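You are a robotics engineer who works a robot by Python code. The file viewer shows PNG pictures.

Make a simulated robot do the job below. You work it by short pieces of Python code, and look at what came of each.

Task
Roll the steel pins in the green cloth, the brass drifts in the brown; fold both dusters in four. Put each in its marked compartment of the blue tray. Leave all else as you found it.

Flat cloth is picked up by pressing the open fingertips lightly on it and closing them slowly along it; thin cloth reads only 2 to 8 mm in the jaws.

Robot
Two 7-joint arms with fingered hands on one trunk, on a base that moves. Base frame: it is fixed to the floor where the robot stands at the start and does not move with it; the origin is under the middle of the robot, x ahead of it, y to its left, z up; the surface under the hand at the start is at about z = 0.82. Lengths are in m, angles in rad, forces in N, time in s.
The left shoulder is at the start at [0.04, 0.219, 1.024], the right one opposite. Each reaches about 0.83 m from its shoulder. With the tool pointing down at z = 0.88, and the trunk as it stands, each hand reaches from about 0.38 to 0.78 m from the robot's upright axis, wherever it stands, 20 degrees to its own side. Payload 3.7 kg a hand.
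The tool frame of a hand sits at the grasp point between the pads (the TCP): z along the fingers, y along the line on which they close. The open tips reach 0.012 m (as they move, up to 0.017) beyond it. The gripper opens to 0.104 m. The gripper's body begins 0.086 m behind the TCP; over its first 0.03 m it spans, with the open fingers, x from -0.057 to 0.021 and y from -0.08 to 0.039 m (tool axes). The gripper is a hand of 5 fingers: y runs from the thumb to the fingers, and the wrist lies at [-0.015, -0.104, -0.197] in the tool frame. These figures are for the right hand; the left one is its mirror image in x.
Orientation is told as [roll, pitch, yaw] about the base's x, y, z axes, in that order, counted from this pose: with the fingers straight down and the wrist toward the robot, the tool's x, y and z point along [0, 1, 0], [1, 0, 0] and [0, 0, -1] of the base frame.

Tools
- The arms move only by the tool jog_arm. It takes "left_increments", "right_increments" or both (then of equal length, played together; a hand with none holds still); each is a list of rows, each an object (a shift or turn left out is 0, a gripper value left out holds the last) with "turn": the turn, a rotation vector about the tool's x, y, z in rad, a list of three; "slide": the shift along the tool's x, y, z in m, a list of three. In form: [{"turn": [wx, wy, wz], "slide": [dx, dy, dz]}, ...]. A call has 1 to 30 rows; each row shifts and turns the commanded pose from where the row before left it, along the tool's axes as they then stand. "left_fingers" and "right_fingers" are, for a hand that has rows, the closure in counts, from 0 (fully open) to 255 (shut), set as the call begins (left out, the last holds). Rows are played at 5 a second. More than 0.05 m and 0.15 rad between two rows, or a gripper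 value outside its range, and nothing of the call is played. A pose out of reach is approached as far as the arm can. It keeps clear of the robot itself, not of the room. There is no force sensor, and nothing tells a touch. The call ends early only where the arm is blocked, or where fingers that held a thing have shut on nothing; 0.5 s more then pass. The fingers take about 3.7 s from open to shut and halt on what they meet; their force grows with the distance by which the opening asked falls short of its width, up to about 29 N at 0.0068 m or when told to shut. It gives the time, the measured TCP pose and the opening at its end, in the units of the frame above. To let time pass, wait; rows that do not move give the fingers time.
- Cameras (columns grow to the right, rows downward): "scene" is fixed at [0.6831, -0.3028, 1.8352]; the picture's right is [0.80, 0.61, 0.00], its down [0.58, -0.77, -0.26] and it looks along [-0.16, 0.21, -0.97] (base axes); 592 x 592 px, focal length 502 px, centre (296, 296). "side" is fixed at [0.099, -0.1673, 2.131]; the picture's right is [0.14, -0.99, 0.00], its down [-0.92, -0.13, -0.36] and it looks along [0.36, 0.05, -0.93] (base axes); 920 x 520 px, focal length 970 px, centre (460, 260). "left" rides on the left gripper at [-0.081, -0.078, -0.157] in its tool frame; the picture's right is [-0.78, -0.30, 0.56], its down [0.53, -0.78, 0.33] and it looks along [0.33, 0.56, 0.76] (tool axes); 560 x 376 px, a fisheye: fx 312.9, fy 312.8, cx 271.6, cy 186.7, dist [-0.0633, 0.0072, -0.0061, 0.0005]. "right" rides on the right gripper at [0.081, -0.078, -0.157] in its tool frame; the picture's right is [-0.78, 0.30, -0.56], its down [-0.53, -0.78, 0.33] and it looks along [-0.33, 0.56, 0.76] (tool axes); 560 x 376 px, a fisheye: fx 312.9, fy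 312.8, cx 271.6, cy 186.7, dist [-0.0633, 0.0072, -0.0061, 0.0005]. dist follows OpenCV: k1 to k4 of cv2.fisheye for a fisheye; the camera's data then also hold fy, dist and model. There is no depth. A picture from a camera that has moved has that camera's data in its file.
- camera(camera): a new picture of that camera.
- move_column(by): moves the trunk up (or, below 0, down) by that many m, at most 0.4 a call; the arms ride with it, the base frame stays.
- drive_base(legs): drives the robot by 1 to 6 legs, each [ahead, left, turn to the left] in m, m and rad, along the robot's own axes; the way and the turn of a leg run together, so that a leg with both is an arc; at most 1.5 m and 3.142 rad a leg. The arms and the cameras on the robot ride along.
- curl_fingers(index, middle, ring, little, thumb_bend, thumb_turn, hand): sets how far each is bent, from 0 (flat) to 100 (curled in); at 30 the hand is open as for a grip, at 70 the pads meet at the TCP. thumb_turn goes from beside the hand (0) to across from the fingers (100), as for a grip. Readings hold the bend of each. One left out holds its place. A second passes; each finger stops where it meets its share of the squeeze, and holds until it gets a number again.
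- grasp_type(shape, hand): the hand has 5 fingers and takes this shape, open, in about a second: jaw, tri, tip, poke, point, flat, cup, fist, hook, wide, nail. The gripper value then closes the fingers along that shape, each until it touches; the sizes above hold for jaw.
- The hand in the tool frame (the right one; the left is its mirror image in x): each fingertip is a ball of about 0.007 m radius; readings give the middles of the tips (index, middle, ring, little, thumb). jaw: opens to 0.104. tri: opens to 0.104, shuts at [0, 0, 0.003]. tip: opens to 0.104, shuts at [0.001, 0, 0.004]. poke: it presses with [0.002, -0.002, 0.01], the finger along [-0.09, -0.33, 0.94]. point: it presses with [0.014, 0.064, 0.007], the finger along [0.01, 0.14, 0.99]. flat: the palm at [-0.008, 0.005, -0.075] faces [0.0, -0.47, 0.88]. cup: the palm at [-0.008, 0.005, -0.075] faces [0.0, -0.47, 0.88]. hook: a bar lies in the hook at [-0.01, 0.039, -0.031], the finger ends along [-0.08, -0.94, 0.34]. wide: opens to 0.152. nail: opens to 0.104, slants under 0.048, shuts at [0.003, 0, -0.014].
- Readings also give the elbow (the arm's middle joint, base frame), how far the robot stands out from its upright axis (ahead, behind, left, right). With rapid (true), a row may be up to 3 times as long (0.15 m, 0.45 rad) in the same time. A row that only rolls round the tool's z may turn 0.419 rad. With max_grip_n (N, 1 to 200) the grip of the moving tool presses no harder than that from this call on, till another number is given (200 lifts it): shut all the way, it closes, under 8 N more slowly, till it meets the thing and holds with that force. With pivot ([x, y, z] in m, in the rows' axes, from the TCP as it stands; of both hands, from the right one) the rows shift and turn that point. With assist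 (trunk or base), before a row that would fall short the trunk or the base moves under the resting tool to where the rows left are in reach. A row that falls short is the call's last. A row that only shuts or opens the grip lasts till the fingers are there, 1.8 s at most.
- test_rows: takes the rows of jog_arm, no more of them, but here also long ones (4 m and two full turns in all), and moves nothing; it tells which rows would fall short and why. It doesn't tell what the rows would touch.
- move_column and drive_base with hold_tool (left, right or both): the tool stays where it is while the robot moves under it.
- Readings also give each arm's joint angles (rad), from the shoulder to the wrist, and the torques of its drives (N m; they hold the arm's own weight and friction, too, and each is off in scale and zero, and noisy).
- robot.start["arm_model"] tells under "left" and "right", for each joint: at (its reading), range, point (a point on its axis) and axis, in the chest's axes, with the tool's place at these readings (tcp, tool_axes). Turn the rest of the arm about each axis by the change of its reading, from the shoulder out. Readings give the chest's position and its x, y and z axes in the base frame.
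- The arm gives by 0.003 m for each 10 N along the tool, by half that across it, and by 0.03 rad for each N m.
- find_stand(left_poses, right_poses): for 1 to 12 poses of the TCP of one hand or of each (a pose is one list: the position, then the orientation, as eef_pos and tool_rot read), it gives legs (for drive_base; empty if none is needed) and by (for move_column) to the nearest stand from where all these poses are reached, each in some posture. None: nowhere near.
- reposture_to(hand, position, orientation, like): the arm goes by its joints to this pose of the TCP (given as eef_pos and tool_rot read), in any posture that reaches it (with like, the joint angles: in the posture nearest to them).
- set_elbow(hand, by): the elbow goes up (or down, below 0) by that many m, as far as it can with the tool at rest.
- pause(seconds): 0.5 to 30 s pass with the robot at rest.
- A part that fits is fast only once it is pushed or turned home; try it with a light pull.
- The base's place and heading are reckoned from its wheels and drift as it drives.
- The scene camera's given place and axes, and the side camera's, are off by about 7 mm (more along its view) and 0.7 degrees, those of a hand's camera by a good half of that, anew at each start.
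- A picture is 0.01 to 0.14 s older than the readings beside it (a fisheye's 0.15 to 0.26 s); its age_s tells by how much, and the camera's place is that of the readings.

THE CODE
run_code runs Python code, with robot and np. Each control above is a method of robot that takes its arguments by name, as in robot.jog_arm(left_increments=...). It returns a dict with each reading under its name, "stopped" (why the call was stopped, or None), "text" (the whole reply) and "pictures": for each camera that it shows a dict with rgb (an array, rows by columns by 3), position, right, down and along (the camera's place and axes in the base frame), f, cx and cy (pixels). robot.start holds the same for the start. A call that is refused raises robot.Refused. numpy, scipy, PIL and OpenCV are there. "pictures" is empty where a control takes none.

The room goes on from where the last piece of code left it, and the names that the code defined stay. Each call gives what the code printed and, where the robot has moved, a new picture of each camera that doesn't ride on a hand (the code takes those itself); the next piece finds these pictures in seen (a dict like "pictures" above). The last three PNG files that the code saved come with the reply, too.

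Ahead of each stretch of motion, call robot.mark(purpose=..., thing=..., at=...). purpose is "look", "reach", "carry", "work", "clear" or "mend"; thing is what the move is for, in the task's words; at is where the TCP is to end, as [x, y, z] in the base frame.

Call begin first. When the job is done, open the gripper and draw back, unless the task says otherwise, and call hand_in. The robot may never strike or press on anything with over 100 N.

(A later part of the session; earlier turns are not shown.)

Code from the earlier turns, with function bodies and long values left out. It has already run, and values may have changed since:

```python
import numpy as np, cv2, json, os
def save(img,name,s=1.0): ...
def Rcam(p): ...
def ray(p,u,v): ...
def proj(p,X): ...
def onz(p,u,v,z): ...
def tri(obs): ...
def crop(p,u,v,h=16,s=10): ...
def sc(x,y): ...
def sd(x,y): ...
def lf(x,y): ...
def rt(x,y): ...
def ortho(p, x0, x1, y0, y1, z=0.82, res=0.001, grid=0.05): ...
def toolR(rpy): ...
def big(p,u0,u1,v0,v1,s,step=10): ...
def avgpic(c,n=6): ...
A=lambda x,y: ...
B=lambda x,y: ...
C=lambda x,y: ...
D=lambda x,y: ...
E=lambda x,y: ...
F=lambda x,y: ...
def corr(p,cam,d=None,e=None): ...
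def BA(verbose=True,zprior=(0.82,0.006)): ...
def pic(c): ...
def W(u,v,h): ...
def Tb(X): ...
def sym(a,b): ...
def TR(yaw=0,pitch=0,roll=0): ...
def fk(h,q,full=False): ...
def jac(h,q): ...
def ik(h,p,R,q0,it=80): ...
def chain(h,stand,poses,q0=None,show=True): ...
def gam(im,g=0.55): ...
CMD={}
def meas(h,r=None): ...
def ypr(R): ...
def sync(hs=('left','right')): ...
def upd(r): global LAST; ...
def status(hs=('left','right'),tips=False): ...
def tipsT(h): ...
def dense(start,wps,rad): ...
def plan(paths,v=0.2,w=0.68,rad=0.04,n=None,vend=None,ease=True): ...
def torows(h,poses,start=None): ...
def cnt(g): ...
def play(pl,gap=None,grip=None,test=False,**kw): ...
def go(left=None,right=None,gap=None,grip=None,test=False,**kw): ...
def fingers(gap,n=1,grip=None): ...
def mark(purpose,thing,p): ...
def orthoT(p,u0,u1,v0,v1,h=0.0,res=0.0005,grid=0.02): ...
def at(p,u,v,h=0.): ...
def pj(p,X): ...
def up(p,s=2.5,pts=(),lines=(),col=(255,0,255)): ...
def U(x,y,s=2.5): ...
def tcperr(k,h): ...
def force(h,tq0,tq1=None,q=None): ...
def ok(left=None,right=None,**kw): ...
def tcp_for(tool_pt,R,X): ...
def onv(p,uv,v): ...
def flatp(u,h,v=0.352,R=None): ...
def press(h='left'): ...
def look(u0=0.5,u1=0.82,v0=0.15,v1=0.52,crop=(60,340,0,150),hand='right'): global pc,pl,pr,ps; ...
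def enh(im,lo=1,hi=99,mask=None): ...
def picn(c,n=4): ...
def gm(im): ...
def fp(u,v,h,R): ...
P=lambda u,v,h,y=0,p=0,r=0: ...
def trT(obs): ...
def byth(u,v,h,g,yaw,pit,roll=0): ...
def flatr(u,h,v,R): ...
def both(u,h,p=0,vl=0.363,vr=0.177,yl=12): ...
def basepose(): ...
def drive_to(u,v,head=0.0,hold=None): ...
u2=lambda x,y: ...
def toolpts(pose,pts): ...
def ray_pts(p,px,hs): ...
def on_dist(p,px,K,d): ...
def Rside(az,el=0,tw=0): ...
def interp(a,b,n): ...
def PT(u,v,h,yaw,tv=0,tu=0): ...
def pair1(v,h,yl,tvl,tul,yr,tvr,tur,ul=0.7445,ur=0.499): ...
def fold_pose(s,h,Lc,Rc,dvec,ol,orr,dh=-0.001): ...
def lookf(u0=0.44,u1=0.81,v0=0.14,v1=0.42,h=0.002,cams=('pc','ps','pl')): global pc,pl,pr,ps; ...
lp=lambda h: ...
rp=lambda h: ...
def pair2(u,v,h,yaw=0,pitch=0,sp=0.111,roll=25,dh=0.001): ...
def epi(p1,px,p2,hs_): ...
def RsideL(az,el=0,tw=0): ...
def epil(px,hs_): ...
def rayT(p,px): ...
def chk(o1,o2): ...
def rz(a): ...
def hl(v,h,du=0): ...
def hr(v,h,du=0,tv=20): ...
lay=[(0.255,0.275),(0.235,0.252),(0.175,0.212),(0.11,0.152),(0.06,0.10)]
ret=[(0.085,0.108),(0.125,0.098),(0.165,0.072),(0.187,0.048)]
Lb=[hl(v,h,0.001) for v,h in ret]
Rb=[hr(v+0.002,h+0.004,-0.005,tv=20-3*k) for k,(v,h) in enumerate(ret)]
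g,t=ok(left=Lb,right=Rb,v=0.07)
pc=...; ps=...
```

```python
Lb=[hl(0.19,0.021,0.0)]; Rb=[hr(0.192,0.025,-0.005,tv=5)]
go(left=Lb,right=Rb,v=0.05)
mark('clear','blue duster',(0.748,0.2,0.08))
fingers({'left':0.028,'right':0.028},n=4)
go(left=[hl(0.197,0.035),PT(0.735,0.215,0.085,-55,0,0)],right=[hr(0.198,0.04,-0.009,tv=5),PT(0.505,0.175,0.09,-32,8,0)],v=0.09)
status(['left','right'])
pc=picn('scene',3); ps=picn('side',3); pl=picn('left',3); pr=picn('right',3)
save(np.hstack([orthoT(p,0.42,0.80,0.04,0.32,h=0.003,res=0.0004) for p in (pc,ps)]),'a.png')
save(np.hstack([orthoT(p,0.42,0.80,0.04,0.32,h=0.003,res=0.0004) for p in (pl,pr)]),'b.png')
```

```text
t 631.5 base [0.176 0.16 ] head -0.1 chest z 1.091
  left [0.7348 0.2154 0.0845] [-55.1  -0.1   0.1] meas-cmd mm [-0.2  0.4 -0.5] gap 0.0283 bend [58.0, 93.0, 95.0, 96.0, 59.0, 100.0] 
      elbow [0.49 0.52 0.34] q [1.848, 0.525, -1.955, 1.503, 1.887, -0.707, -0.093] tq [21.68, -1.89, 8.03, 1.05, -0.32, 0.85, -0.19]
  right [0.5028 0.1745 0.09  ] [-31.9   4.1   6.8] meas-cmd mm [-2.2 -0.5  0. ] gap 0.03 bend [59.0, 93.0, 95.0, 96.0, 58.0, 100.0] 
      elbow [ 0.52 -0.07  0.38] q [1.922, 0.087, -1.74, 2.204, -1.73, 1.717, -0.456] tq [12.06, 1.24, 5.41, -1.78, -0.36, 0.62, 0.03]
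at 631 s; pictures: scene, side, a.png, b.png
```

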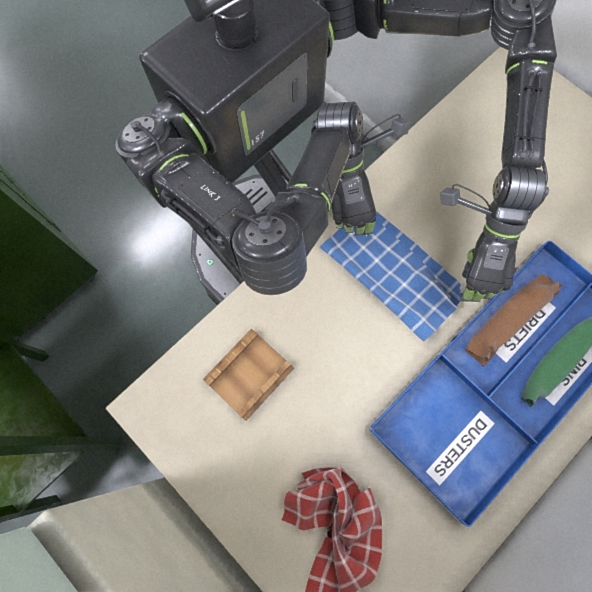

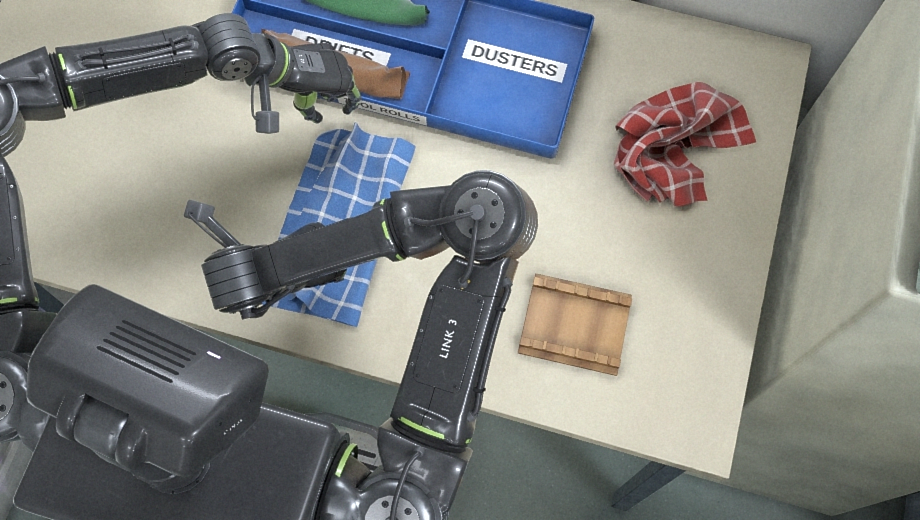

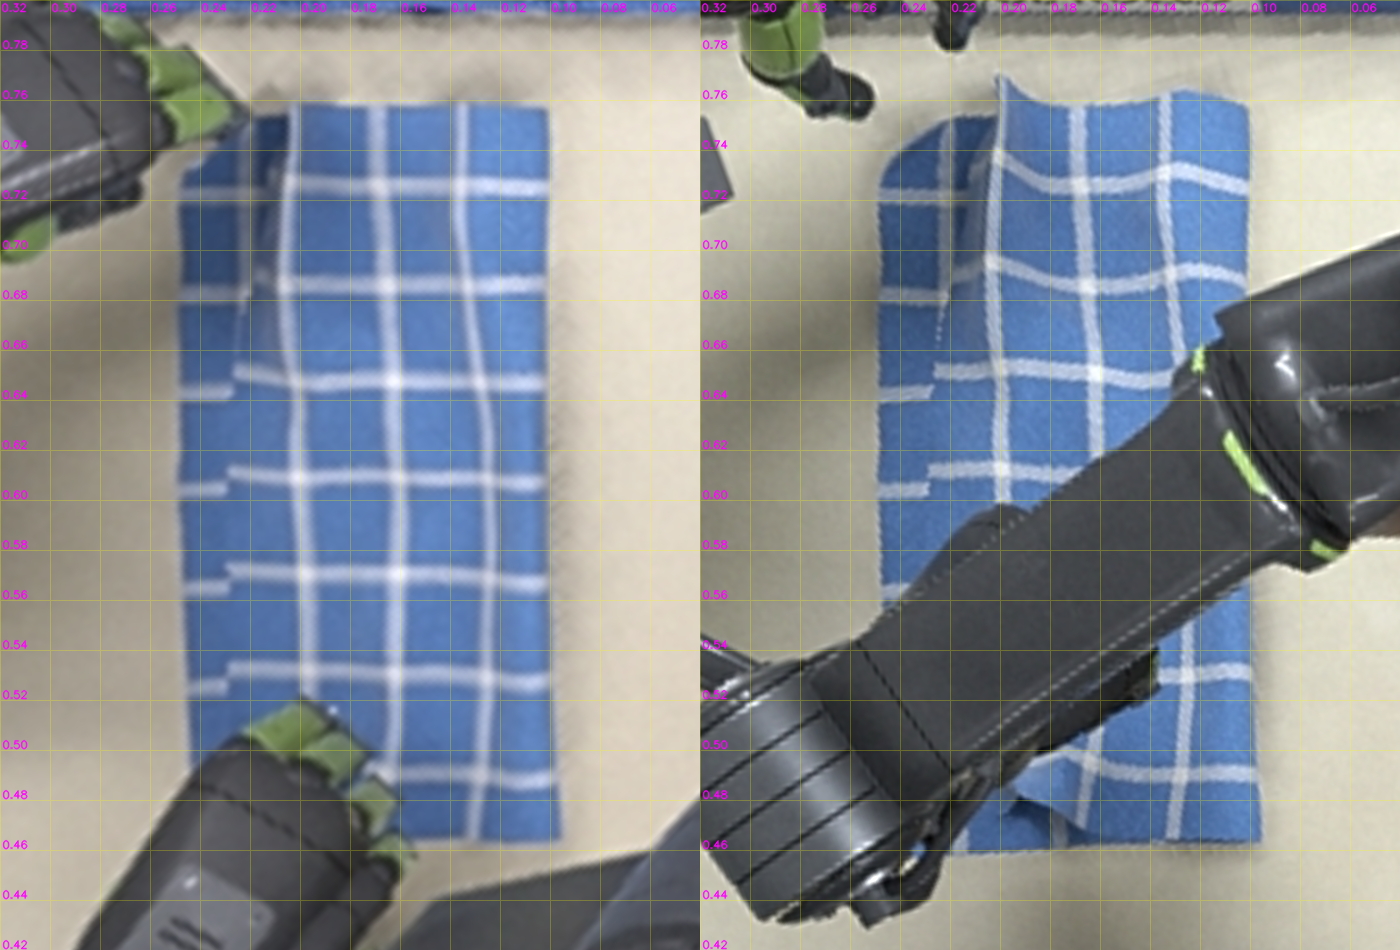

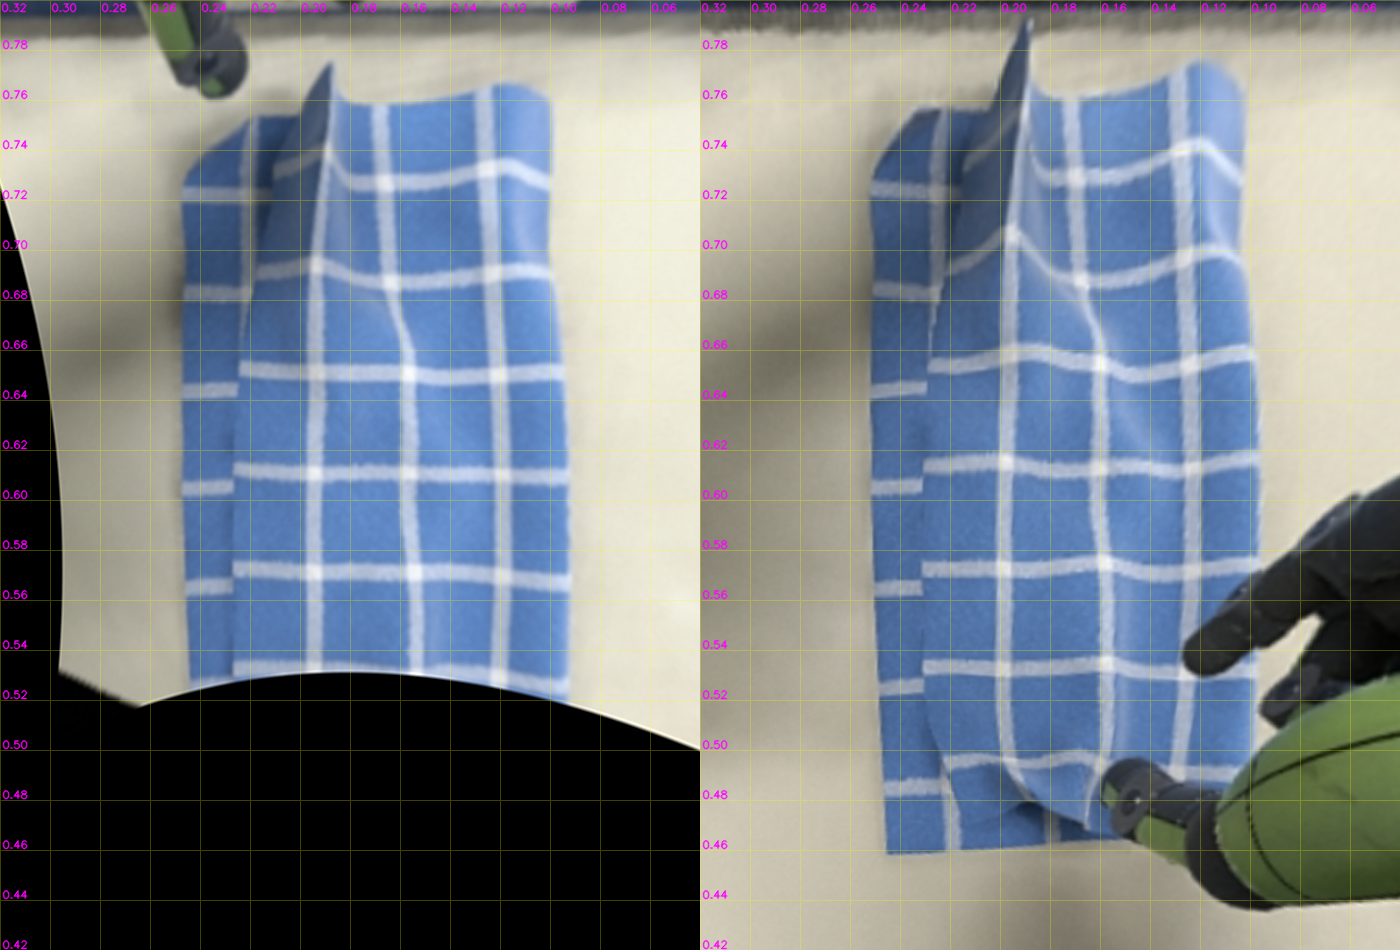

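```python
def cpair(h,dl=0.0,dr=0.0): return P(0.6065,0.240,h+dl,2.5,-0.5,-25),P(0.612,0.118,h+dr,2.5,-0.5,25)
Lh,Rh=cpair(0.04)
Lm=(np.array([0.68,0.245,0.08]),interp(CMD['left'],Lh,2)[0][1]); Rm=(np.array([0.55,0.125,0.08]),interp(CMD['right'],Rh,2)[0][1])
g,t=ok(left=[Lm,Lh],right=[Rm,Rh],v=0.1)
if g:
    mark('reach','blue duster (middle of the half fold)',(0.609,0.18,0.012))
    go(left=[Lm,Lh],right=[Rm,Rh],gap={'left':0.042,'right':0.042},v=0.1)
    status(['left','right'],tips=True)
    pc=picn('scene',3); ps=picn('side',3); pl=picn('left',3); pr=picn('right',3)
    save(np.hstack([orthoT(p,0.42,0.80,0.04,0.32,h=0.002,res=0.0004) for p in (pc,ps)]),'a.png')
    save(np.hstack([orthoT(p,0.54,0.78,0.08,0.28,h=0.002,res=0.00025) for p in (pl,pr)]),'b.png')
```

```text
t 633.9 base [0.176 0.16 ] head -0.1 chest z 1.092
  left [0.6063 0.2398 0.04  ] [  2.4  -0.7 -24.8] meas-cmd mm [-0.2 -0.2  0. ] gap 0.0413 bend [53.0, 93.0, 95.0, 96.0, 55.0, 100.0] 
      elbow [0.44 0.61 0.3 ] q [1.728, 0.855, -1.99, 2.295, 0.66, -0.953, 1.991] tq [15.18, -2.55, 7.14, 3.22, -0.93, 0.26, -0.11]
      tips [[0.6348, 0.2393, 0.0368], [0.6009, 0.2667, 0.0798], [0.5968, 0.285, 0.0802], [0.5947, 0.2983, 0.0812], [0.5774, 0.2375, 0.0363]]
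  right [0.6101 0.1175 0.0394] [ 2.4 -0.3 24.9] meas-cmd mm [-1.9 -0.5 -0.6] gap 0.0427 bend [53.0, 93.0, 95.0, 96.0, 53.0, 100.0] 
      elbow [ 0.46 -0.26  0.31] q [1.735, 0.735, -1.986, 2.229, -2.447, 0.908, -1.164] tq [12.57, 0.07, 6.7, 0.14, -0.69, -0.09, 0.05]
      tips [[0.6383, 0.1209, 0.0356], [0.606, 0.0902, 0.078], [0.6047, 0.0718, 0.0795], [0.6037, 0.0582, 0.0812], [0.5812, 0.1185, 0.0364]]
at 634 s; pictures: scene, side, a.png, b.png
```

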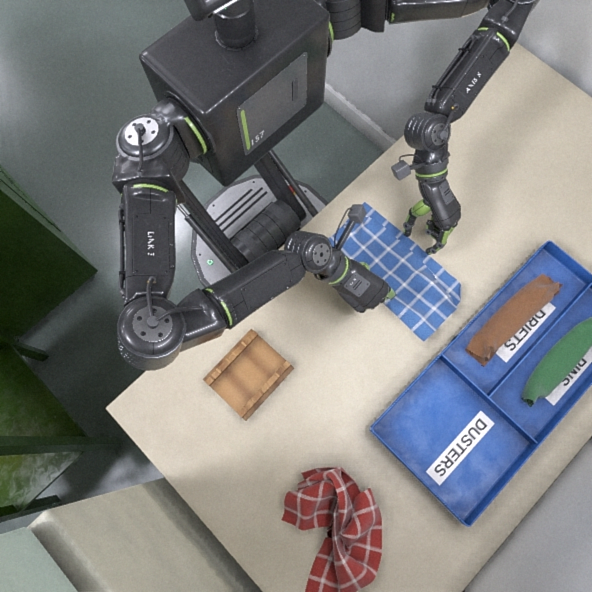

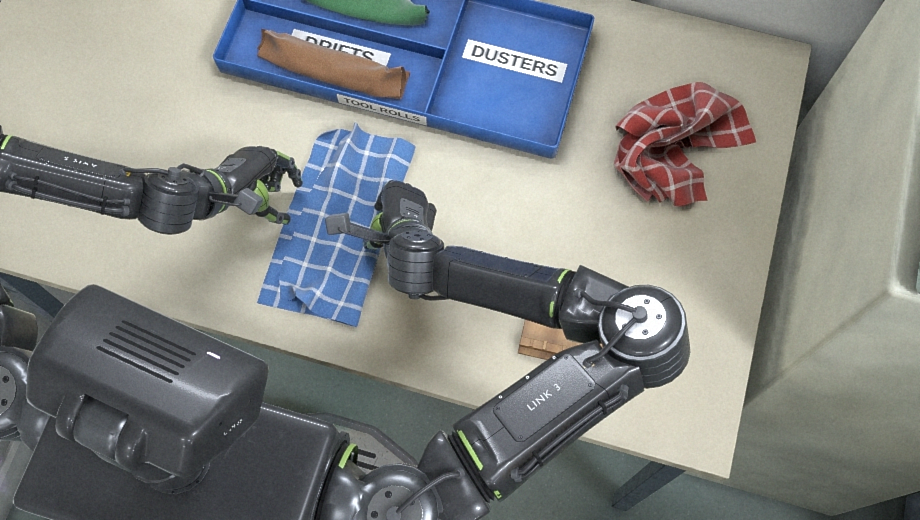

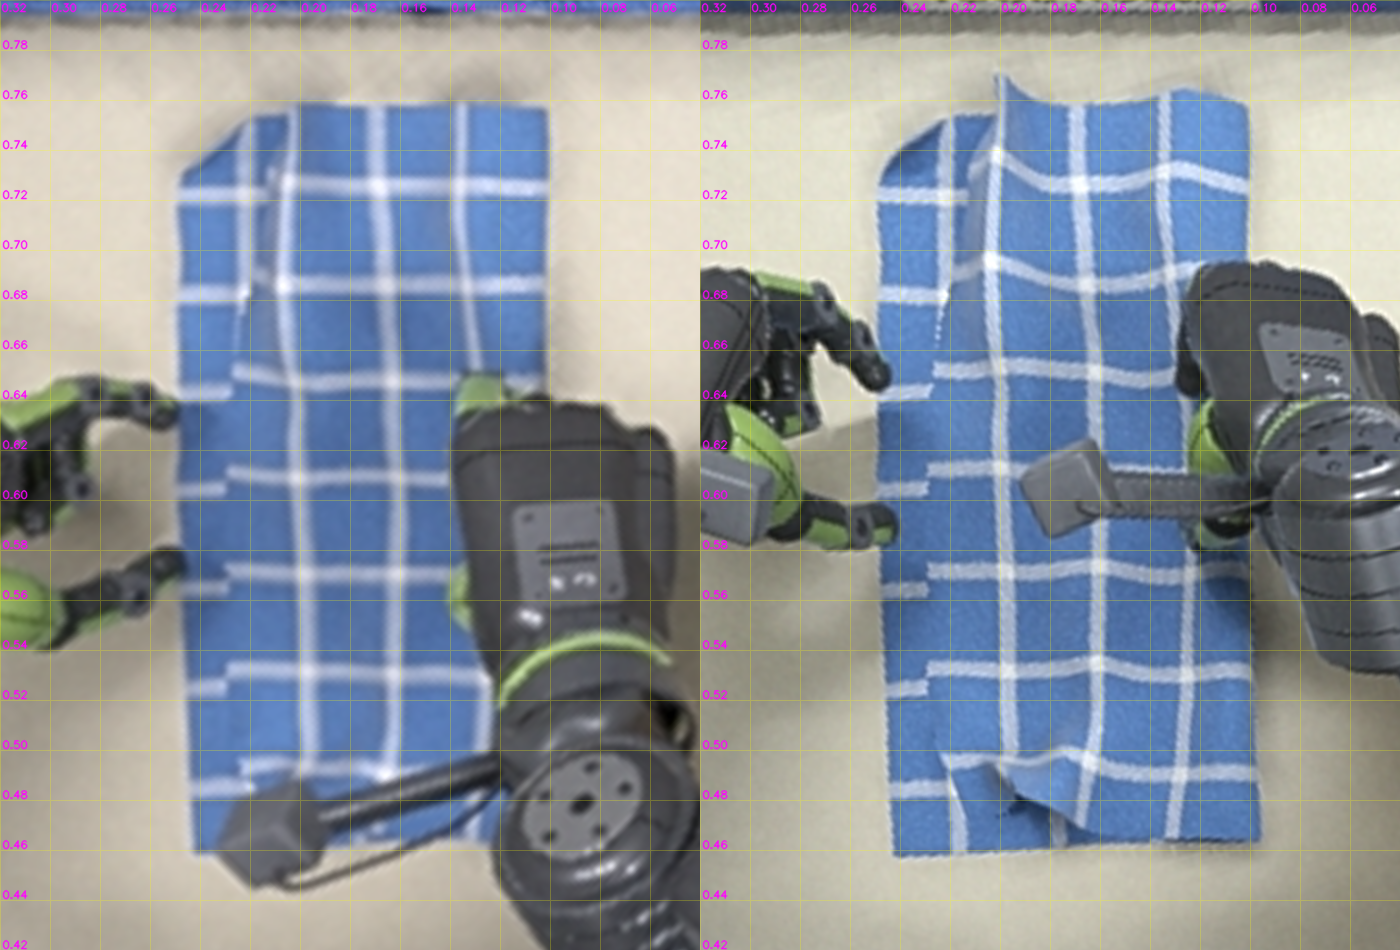

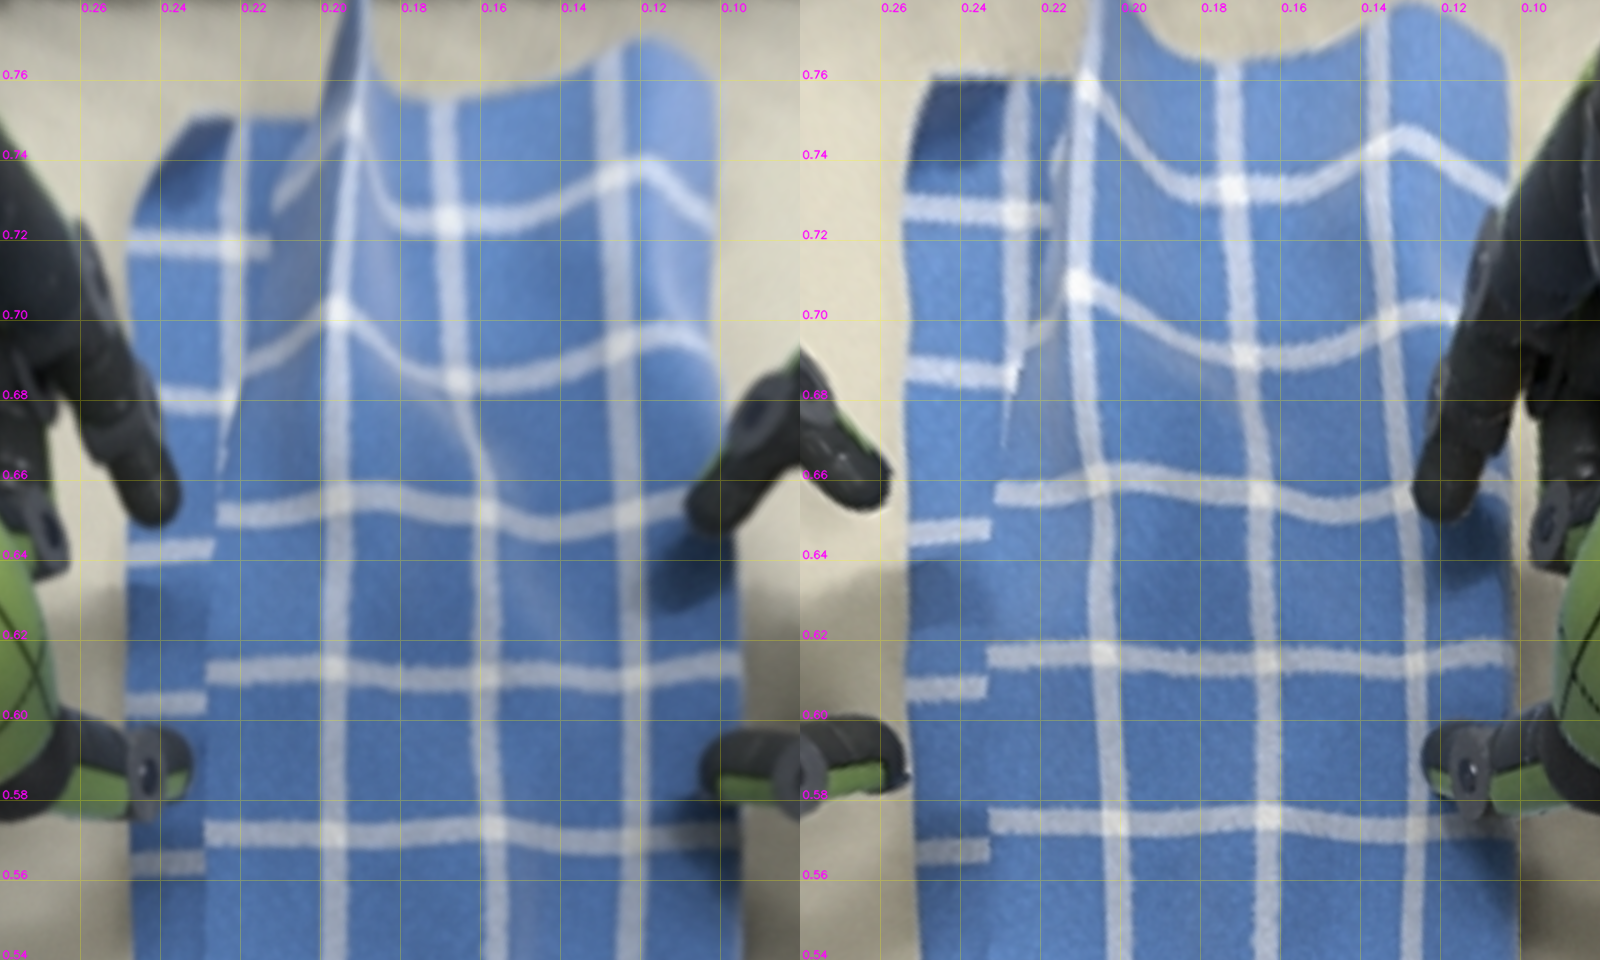

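```python
Lg=P(0.6085,0.2385,0.0095,2.5,-0.5,-25); Rg=P(0.6155,0.119,0.0125,2.5,-0.5,25)
go(left=[Lg],right=[Rg],v=0.04)
status(['left','right'],tips=True)
mark('work','blue duster',(0.612,0.18,0.012))
fingers({'left':0.002,'right':0.002},n=9,grip=6)
status(['left','right'])
for h in ('left','right'): tp=tipsT(h); print(h,'tip dist',np.linalg.norm(tp[0]-tp[4]))
pl=picn('left',3); pr=picn('right',3); save(np.hstack([gam(big(pl,200,520,60,376,2.8,20)),gam(big(pr,40,360,60,376,2.8,20))]),'c.png')
```

```text
t 635.1 base [0.176 0.16 ] head -0.1 chest z 1.092
  left [0.6072 0.2383 0.013 ] [  2.4  -0.6 -25. ] meas-cmd mm [-1.3 -0.2  3.5] gap 0.042 bend [53.0, 93.0, 95.0, 96.0, 53.0, 100.0] 
      elbow [0.44 0.6  0.28] q [1.66, 0.836, -2.018, 2.258, 0.562, -0.927, 2.028] tq [12.4, -2.27, 4.06, 2.76, -0.45, 0.39, -0.28]
      tips [[0.6357, 0.2378, 0.0097], [0.6019, 0.2653, 0.0527], [0.5978, 0.2837, 0.0531], [0.5958, 0.2969, 0.054], [0.5789, 0.235, 0.0104]]
  right [0.6135 0.1183 0.0152] [ 2.3 -0.6 25. ] meas-cmd mm [-2.  -0.7  2.7] gap 0.0432 bend [54.0, 93.0, 95.0, 96.0, 53.0, 100.0] 
      elbow [ 0.47 -0.26  0.29] q [1.66, 0.723, -1.995, 2.19, -2.536, 0.895, -1.141] tq [10.5, -0.79, 4.2, 0.0, 0.06, -0.06, -0.16]
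      tips [[0.6417, 0.1217, 0.0116], [0.6091, 0.0909, 0.0538], [0.6077, 0.0725, 0.0553], [0.6068, 0.0589, 0.0569], [0.5847, 0.1193, 0.012]]
t 638.9 base [0.176 0.16 ] head -0.1 chest z 1.091
  left [0.6068 0.2372 0.012 ] [  2.3  -0.6 -25.1] meas-cmd mm [-1.7 -1.3  2.5] gap 0.0 bend [68.0, 94.0, 96.0, 97.0, 67.0, 100.0] 
      elbow [0.44 0.6  0.28] q [1.655, 0.834, -2.016, 2.26, 0.555, -0.929, 2.033] tq [12.7, -0.95, 4.28, 2.32, -0.71, -0.42, -0.38]
  right [0.6131 0.1184 0.0148] [ 2.3 -0.4 25.1] meas-cmd mm [-2.4 -0.6  2.3] gap 0.0043 bend [70.0, 100.0, 100.0, 100.0, 68.0, 100.0] 
      elbow [ 0.47 -0.26  0.29] q [1.662, 0.721, -1.995, 2.19, -2.531, 0.892, -1.143] tq [10.99, -0.13, 4.44, -0.15, -0.28, 0.2, -0.15]
left tip dist 0.01533394926299153
right tip dist 0.014501724035437933
at 639 s; pictures: scene, side, c.png
```

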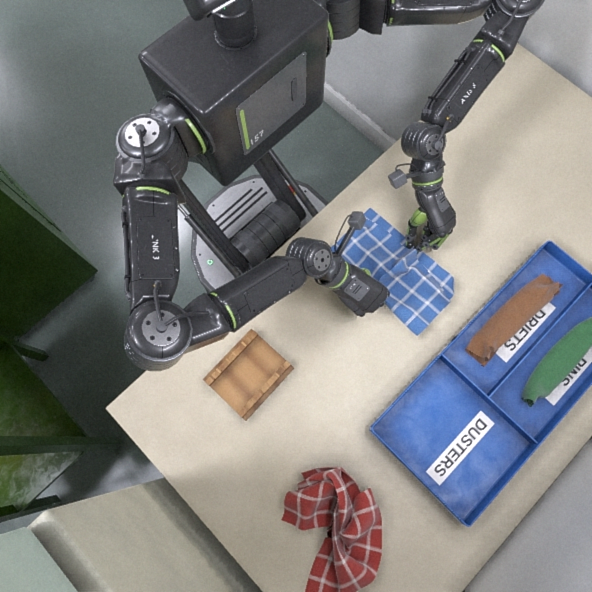

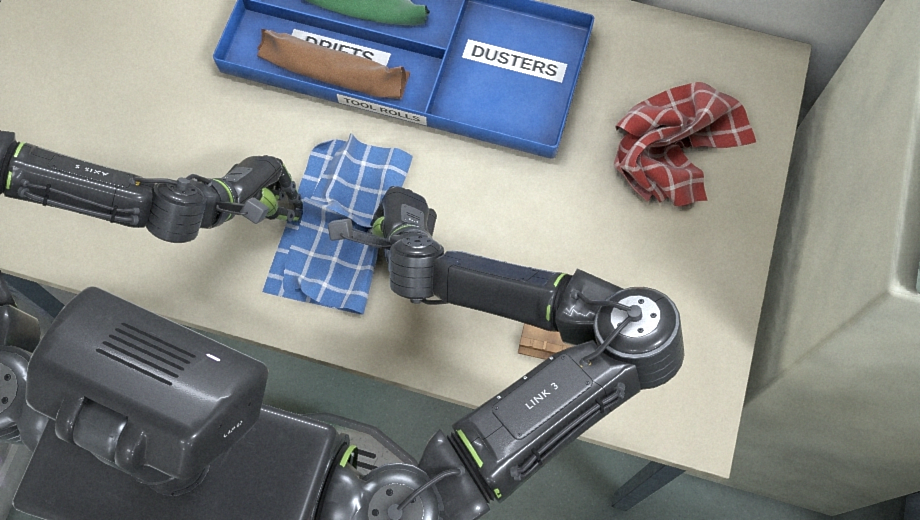

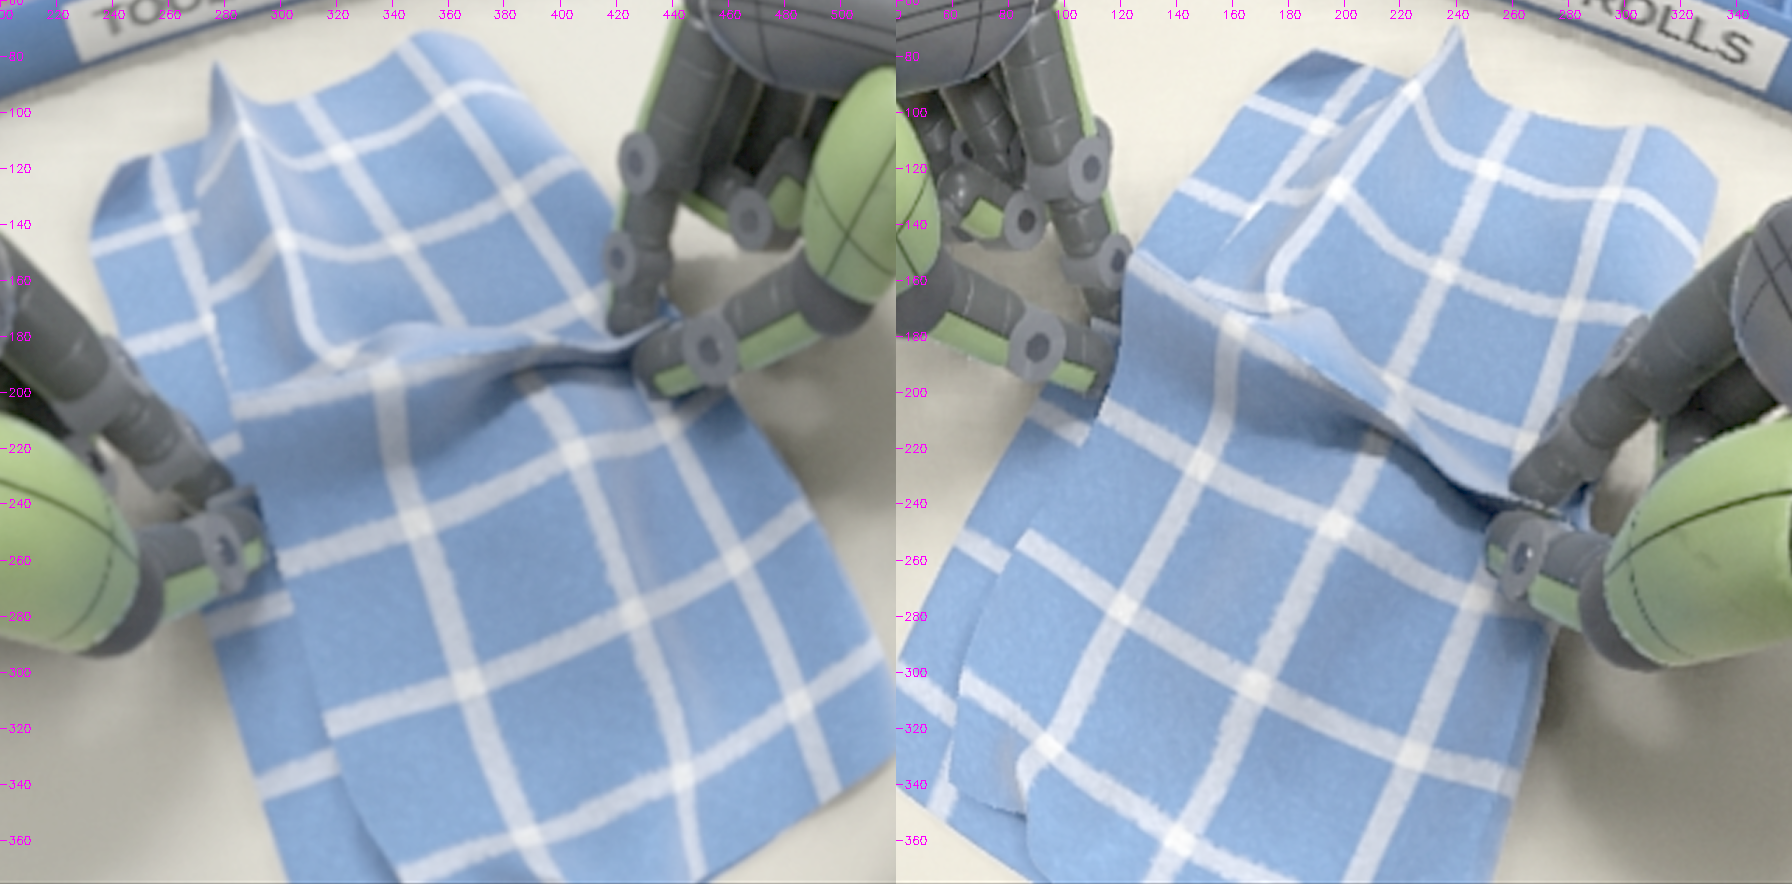

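```python
pl=picn('left',5); pr=picn('right',5); pc=picn('scene',4); ps=picn('side',4)
save(gam(big(pl,230,340,170,310,7,10)),'a.png'); save(gam(big(pr,60,170,120,240,8,10)),'b.png')
save(np.hstack([gam(big(pc,390,450,215,275,12,10)),gam(big(ps,265,335,175,235,12,10))]),'c.png')
status(['left'],tips=True)
```

```text
t 638.9 base [0.176 0.16 ] head -0.1 chest z 1.091
  left [0.6068 0.2372 0.012 ] [  2.3  -0.6 -25.1] meas-cmd mm [-1.7 -1.3  2.5] gap 0.0 bend [68.0, 94.0, 96.0, 97.0, 67.0, 100.0] 
      elbow [0.44 0.6  0.28] q [1.655, 0.834, -2.016, 2.26, 0.555, -0.929, 2.033] tq [12.7, -0.95, 4.28, 2.32, -0.71, -0.42, -0.38]
      tips [[0.6107, 0.2347, 0.0094], [0.6012, 0.266, 0.0522], [0.5968, 0.283, 0.0531], [0.5959, 0.2966, 0.0537], [0.5957, 0.232, 0.0109]]
at 639 s; pictures: a.png, b.png, c.png
```

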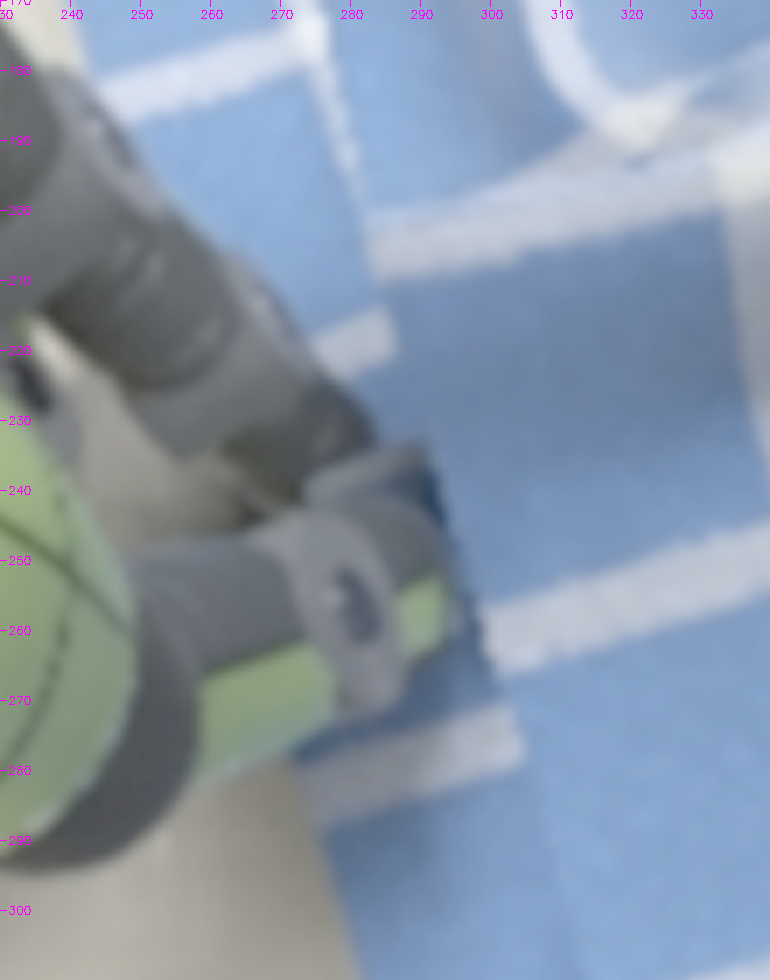

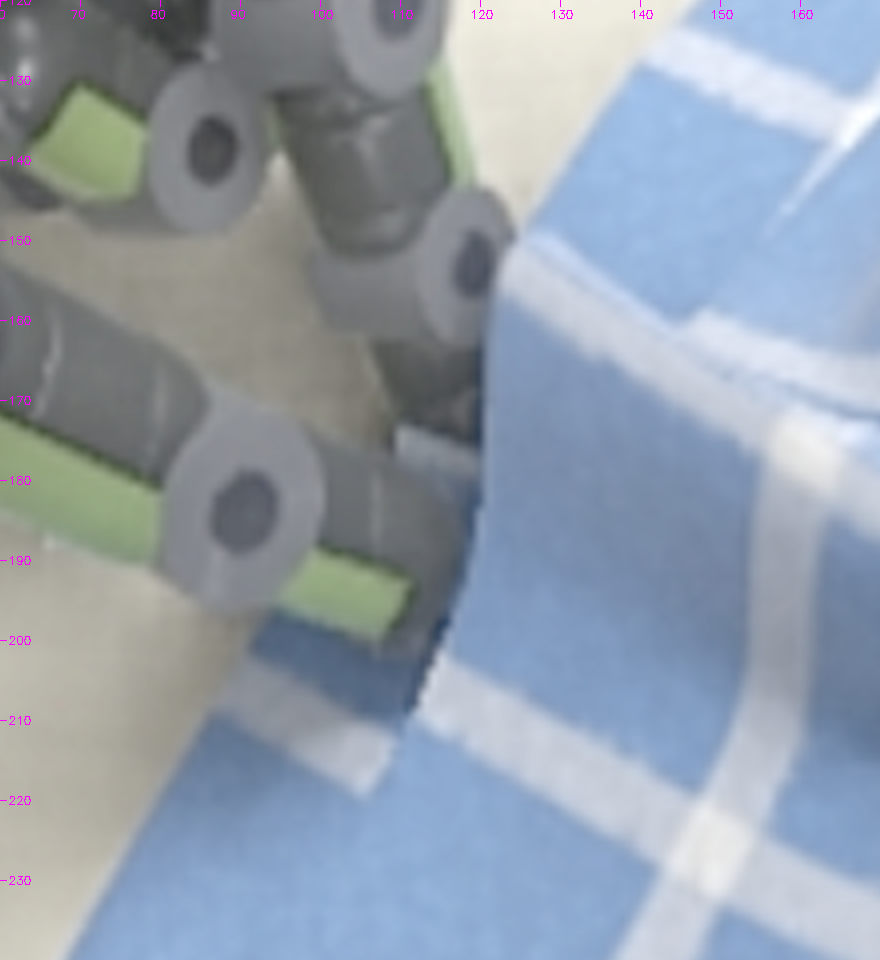

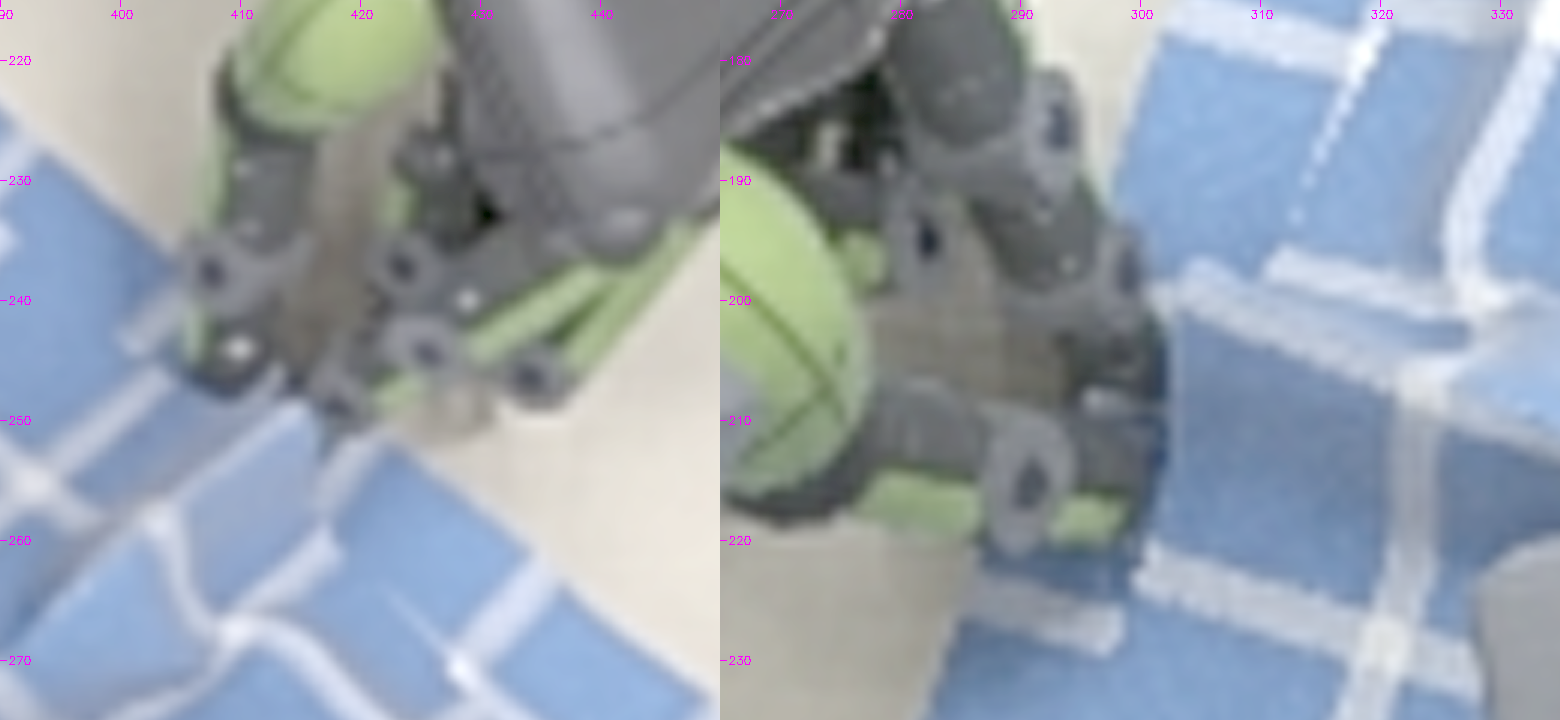

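```python
fingers({'left':0.0,'right':0.0},n=2,grip=10)
for h in ('left','right'): tp=tipsT(h); print(h,'tip dist',np.linalg.norm(tp[0]-tp[4]))
def cp2(u,v,h,yaw=2.5,pitch=-0.5,sp=0.118):
    a=np.radians(yaw); g=np.array([-np.sin(a),np.cos(a)])*sp/2
    return P(u+g[0]-0.001,v+g[1],h,yaw,pitch,-25),P(u-g[0]+0.001,v-g[1],h+0.002,yaw,pitch,25)
L1,R1=cp2(0.612,0.1785,0.075)
go(left=[L1],right=[R1],v=0.05)
status(['left','right'])
for h in ('left','right'): tp=tipsT(h); print(h,'tip dist',np.linalg.norm(tp[0]-tp[4]))
pl=picn('left',3); pr=picn('right',3); save(np.hstack([gam(big(pl,200,520,60,376,2.8,20)),gam(big(pr,40,360,60,376,2.8,20))]),'c.png')
```

```text
left tip dist 0.014486545481929068
right tip dist 0.015147607071745691
t 641.9 base [0.176 0.16 ] head -0.1 chest z 1.090
  left [0.6077 0.2371 0.0741] [  2.4  -0.5 -24.8] meas-cmd mm [-0.7 -0.3 -0.9] gap 0.0 bend [69.0, 99.0, 100.0, 100.0, 68.0, 100.0] 
      elbow [0.43 0.61 0.32] q [1.836, 0.853, -1.965, 2.306, 0.808, -0.963, 1.944] tq [16.69, -2.71, 6.99, 2.08, -0.78, 0.26, -0.13]
  right [0.6133 0.1194 0.0769] [ 2.3 -0.3 24.9] meas-cmd mm [-2.2 -0.2 -0.1] gap 0.0017 bend [70.0, 99.0, 100.0, 100.0, 69.0, 100.0] 
      elbow [ 0.46 -0.26  0.33] q [1.843, 0.737, -1.958, 2.234, -2.295, 0.913, -1.218] tq [12.7, -0.25, 6.51, -0.93, -0.65, -0.32, -0.02]
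left tip dist 0.014333875958720967
right tip dist 0.014228843944607737
at 642 s; pictures: scene, side, c.png
```

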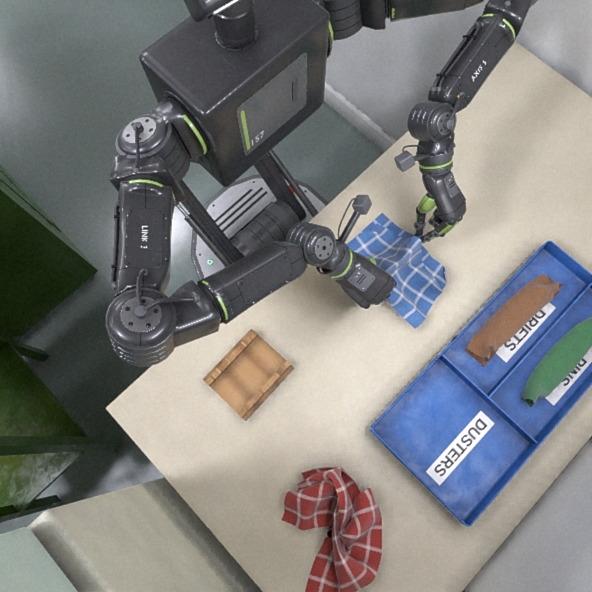

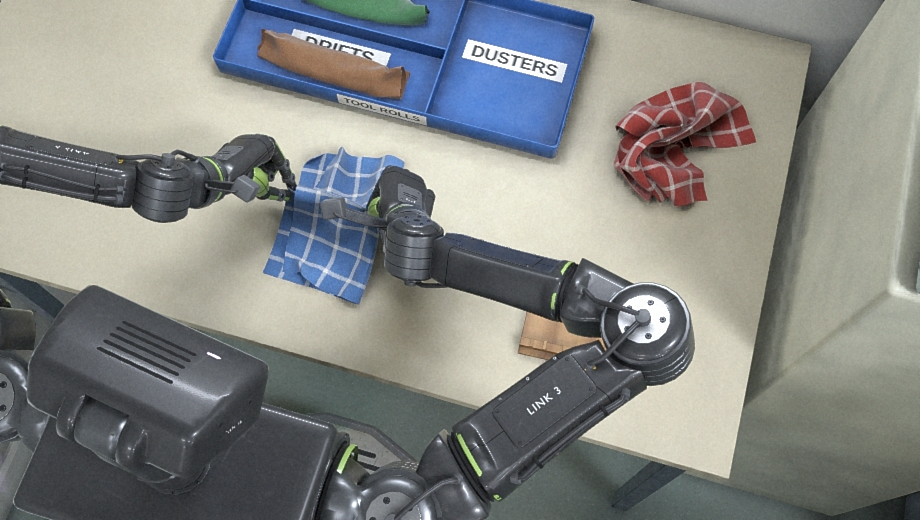

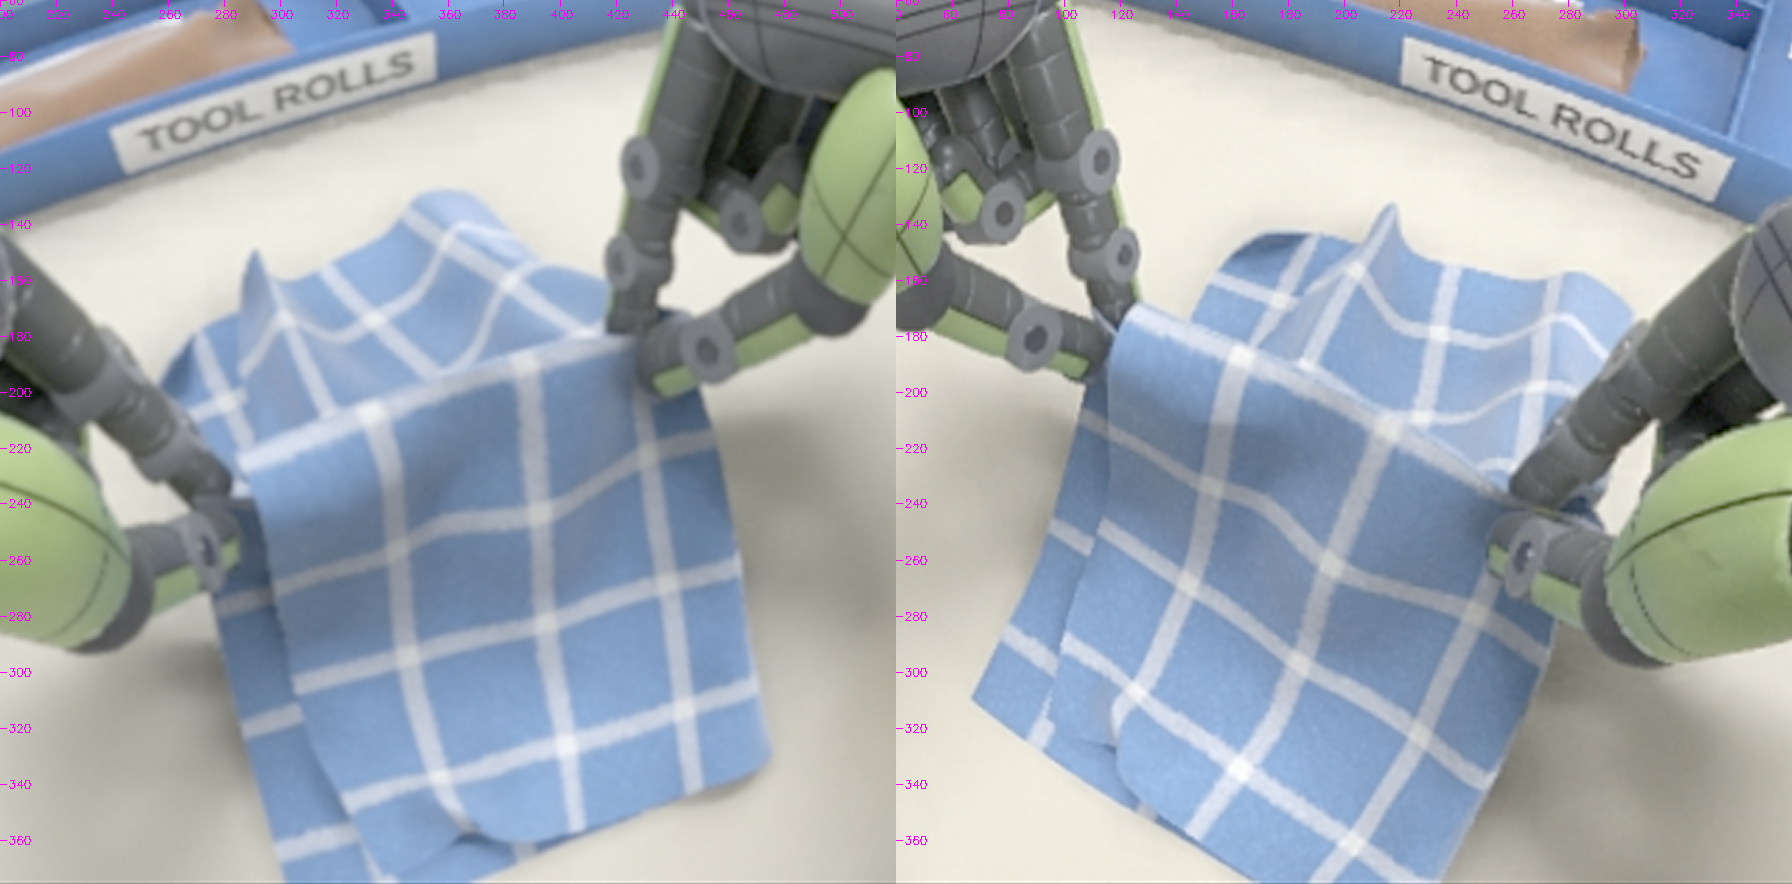

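```python
L1,R1=cp2(0.625,0.175,0.165,yaw=1,sp=0.1165)
mark('carry','blue duster',(0.975,0.003,0.026))
go(left=[L1],right=[R1],v=0.07)
status(['left','right'])
for h in ('left','right'): tp=tipsT(h); print(h,'tip dist',np.linalg.norm(tp[0]-tp[4]))
pl=picn('left',3); pr=picn('right',3); save(np.hstack([gam(big(pl,200,520,60,376,2.8,20)),gam(big(pr,40,360,60,376,2.8,20))]),'c.png')
```

```text
t 644.3 base [0.176 0.16 ] head -0.1 chest z 1.092
  left [0.6222 0.2326 0.1636] [  0.8  -0.4 -24.8] meas-cmd mm [-0.8 -0.6 -1.4] gap 0.0 bend [69.0, 99.0, 100.0, 100.0, 68.0, 100.0] 
      elbow [0.42 0.6  0.37] q [2.061, 0.843, -1.887, 2.22, 1.197, -0.96, 1.726] tq [15.6, -3.66, 6.55, 1.02, -0.77, 0.66, -0.13]
  right [0.6251 0.1161 0.1657] [ 0.8 -0.2 24.9] meas-cmd mm [-1.9 -0.7 -1.3] gap 0.0017 bend [70.0, 99.0, 100.0, 100.0, 69.0, 100.0] 
      elbow [ 0.44 -0.26  0.38] q [2.056, 0.745, -1.876, 2.175, -1.936, 0.949, -1.384] tq [12.76, -0.89, 6.61, -2.16, -0.57, -0.37, 0.0]
left tip dist 0.014333875958721033
right tip dist 0.01422884394460777
at 645 s; pictures: scene, side, c.png
```

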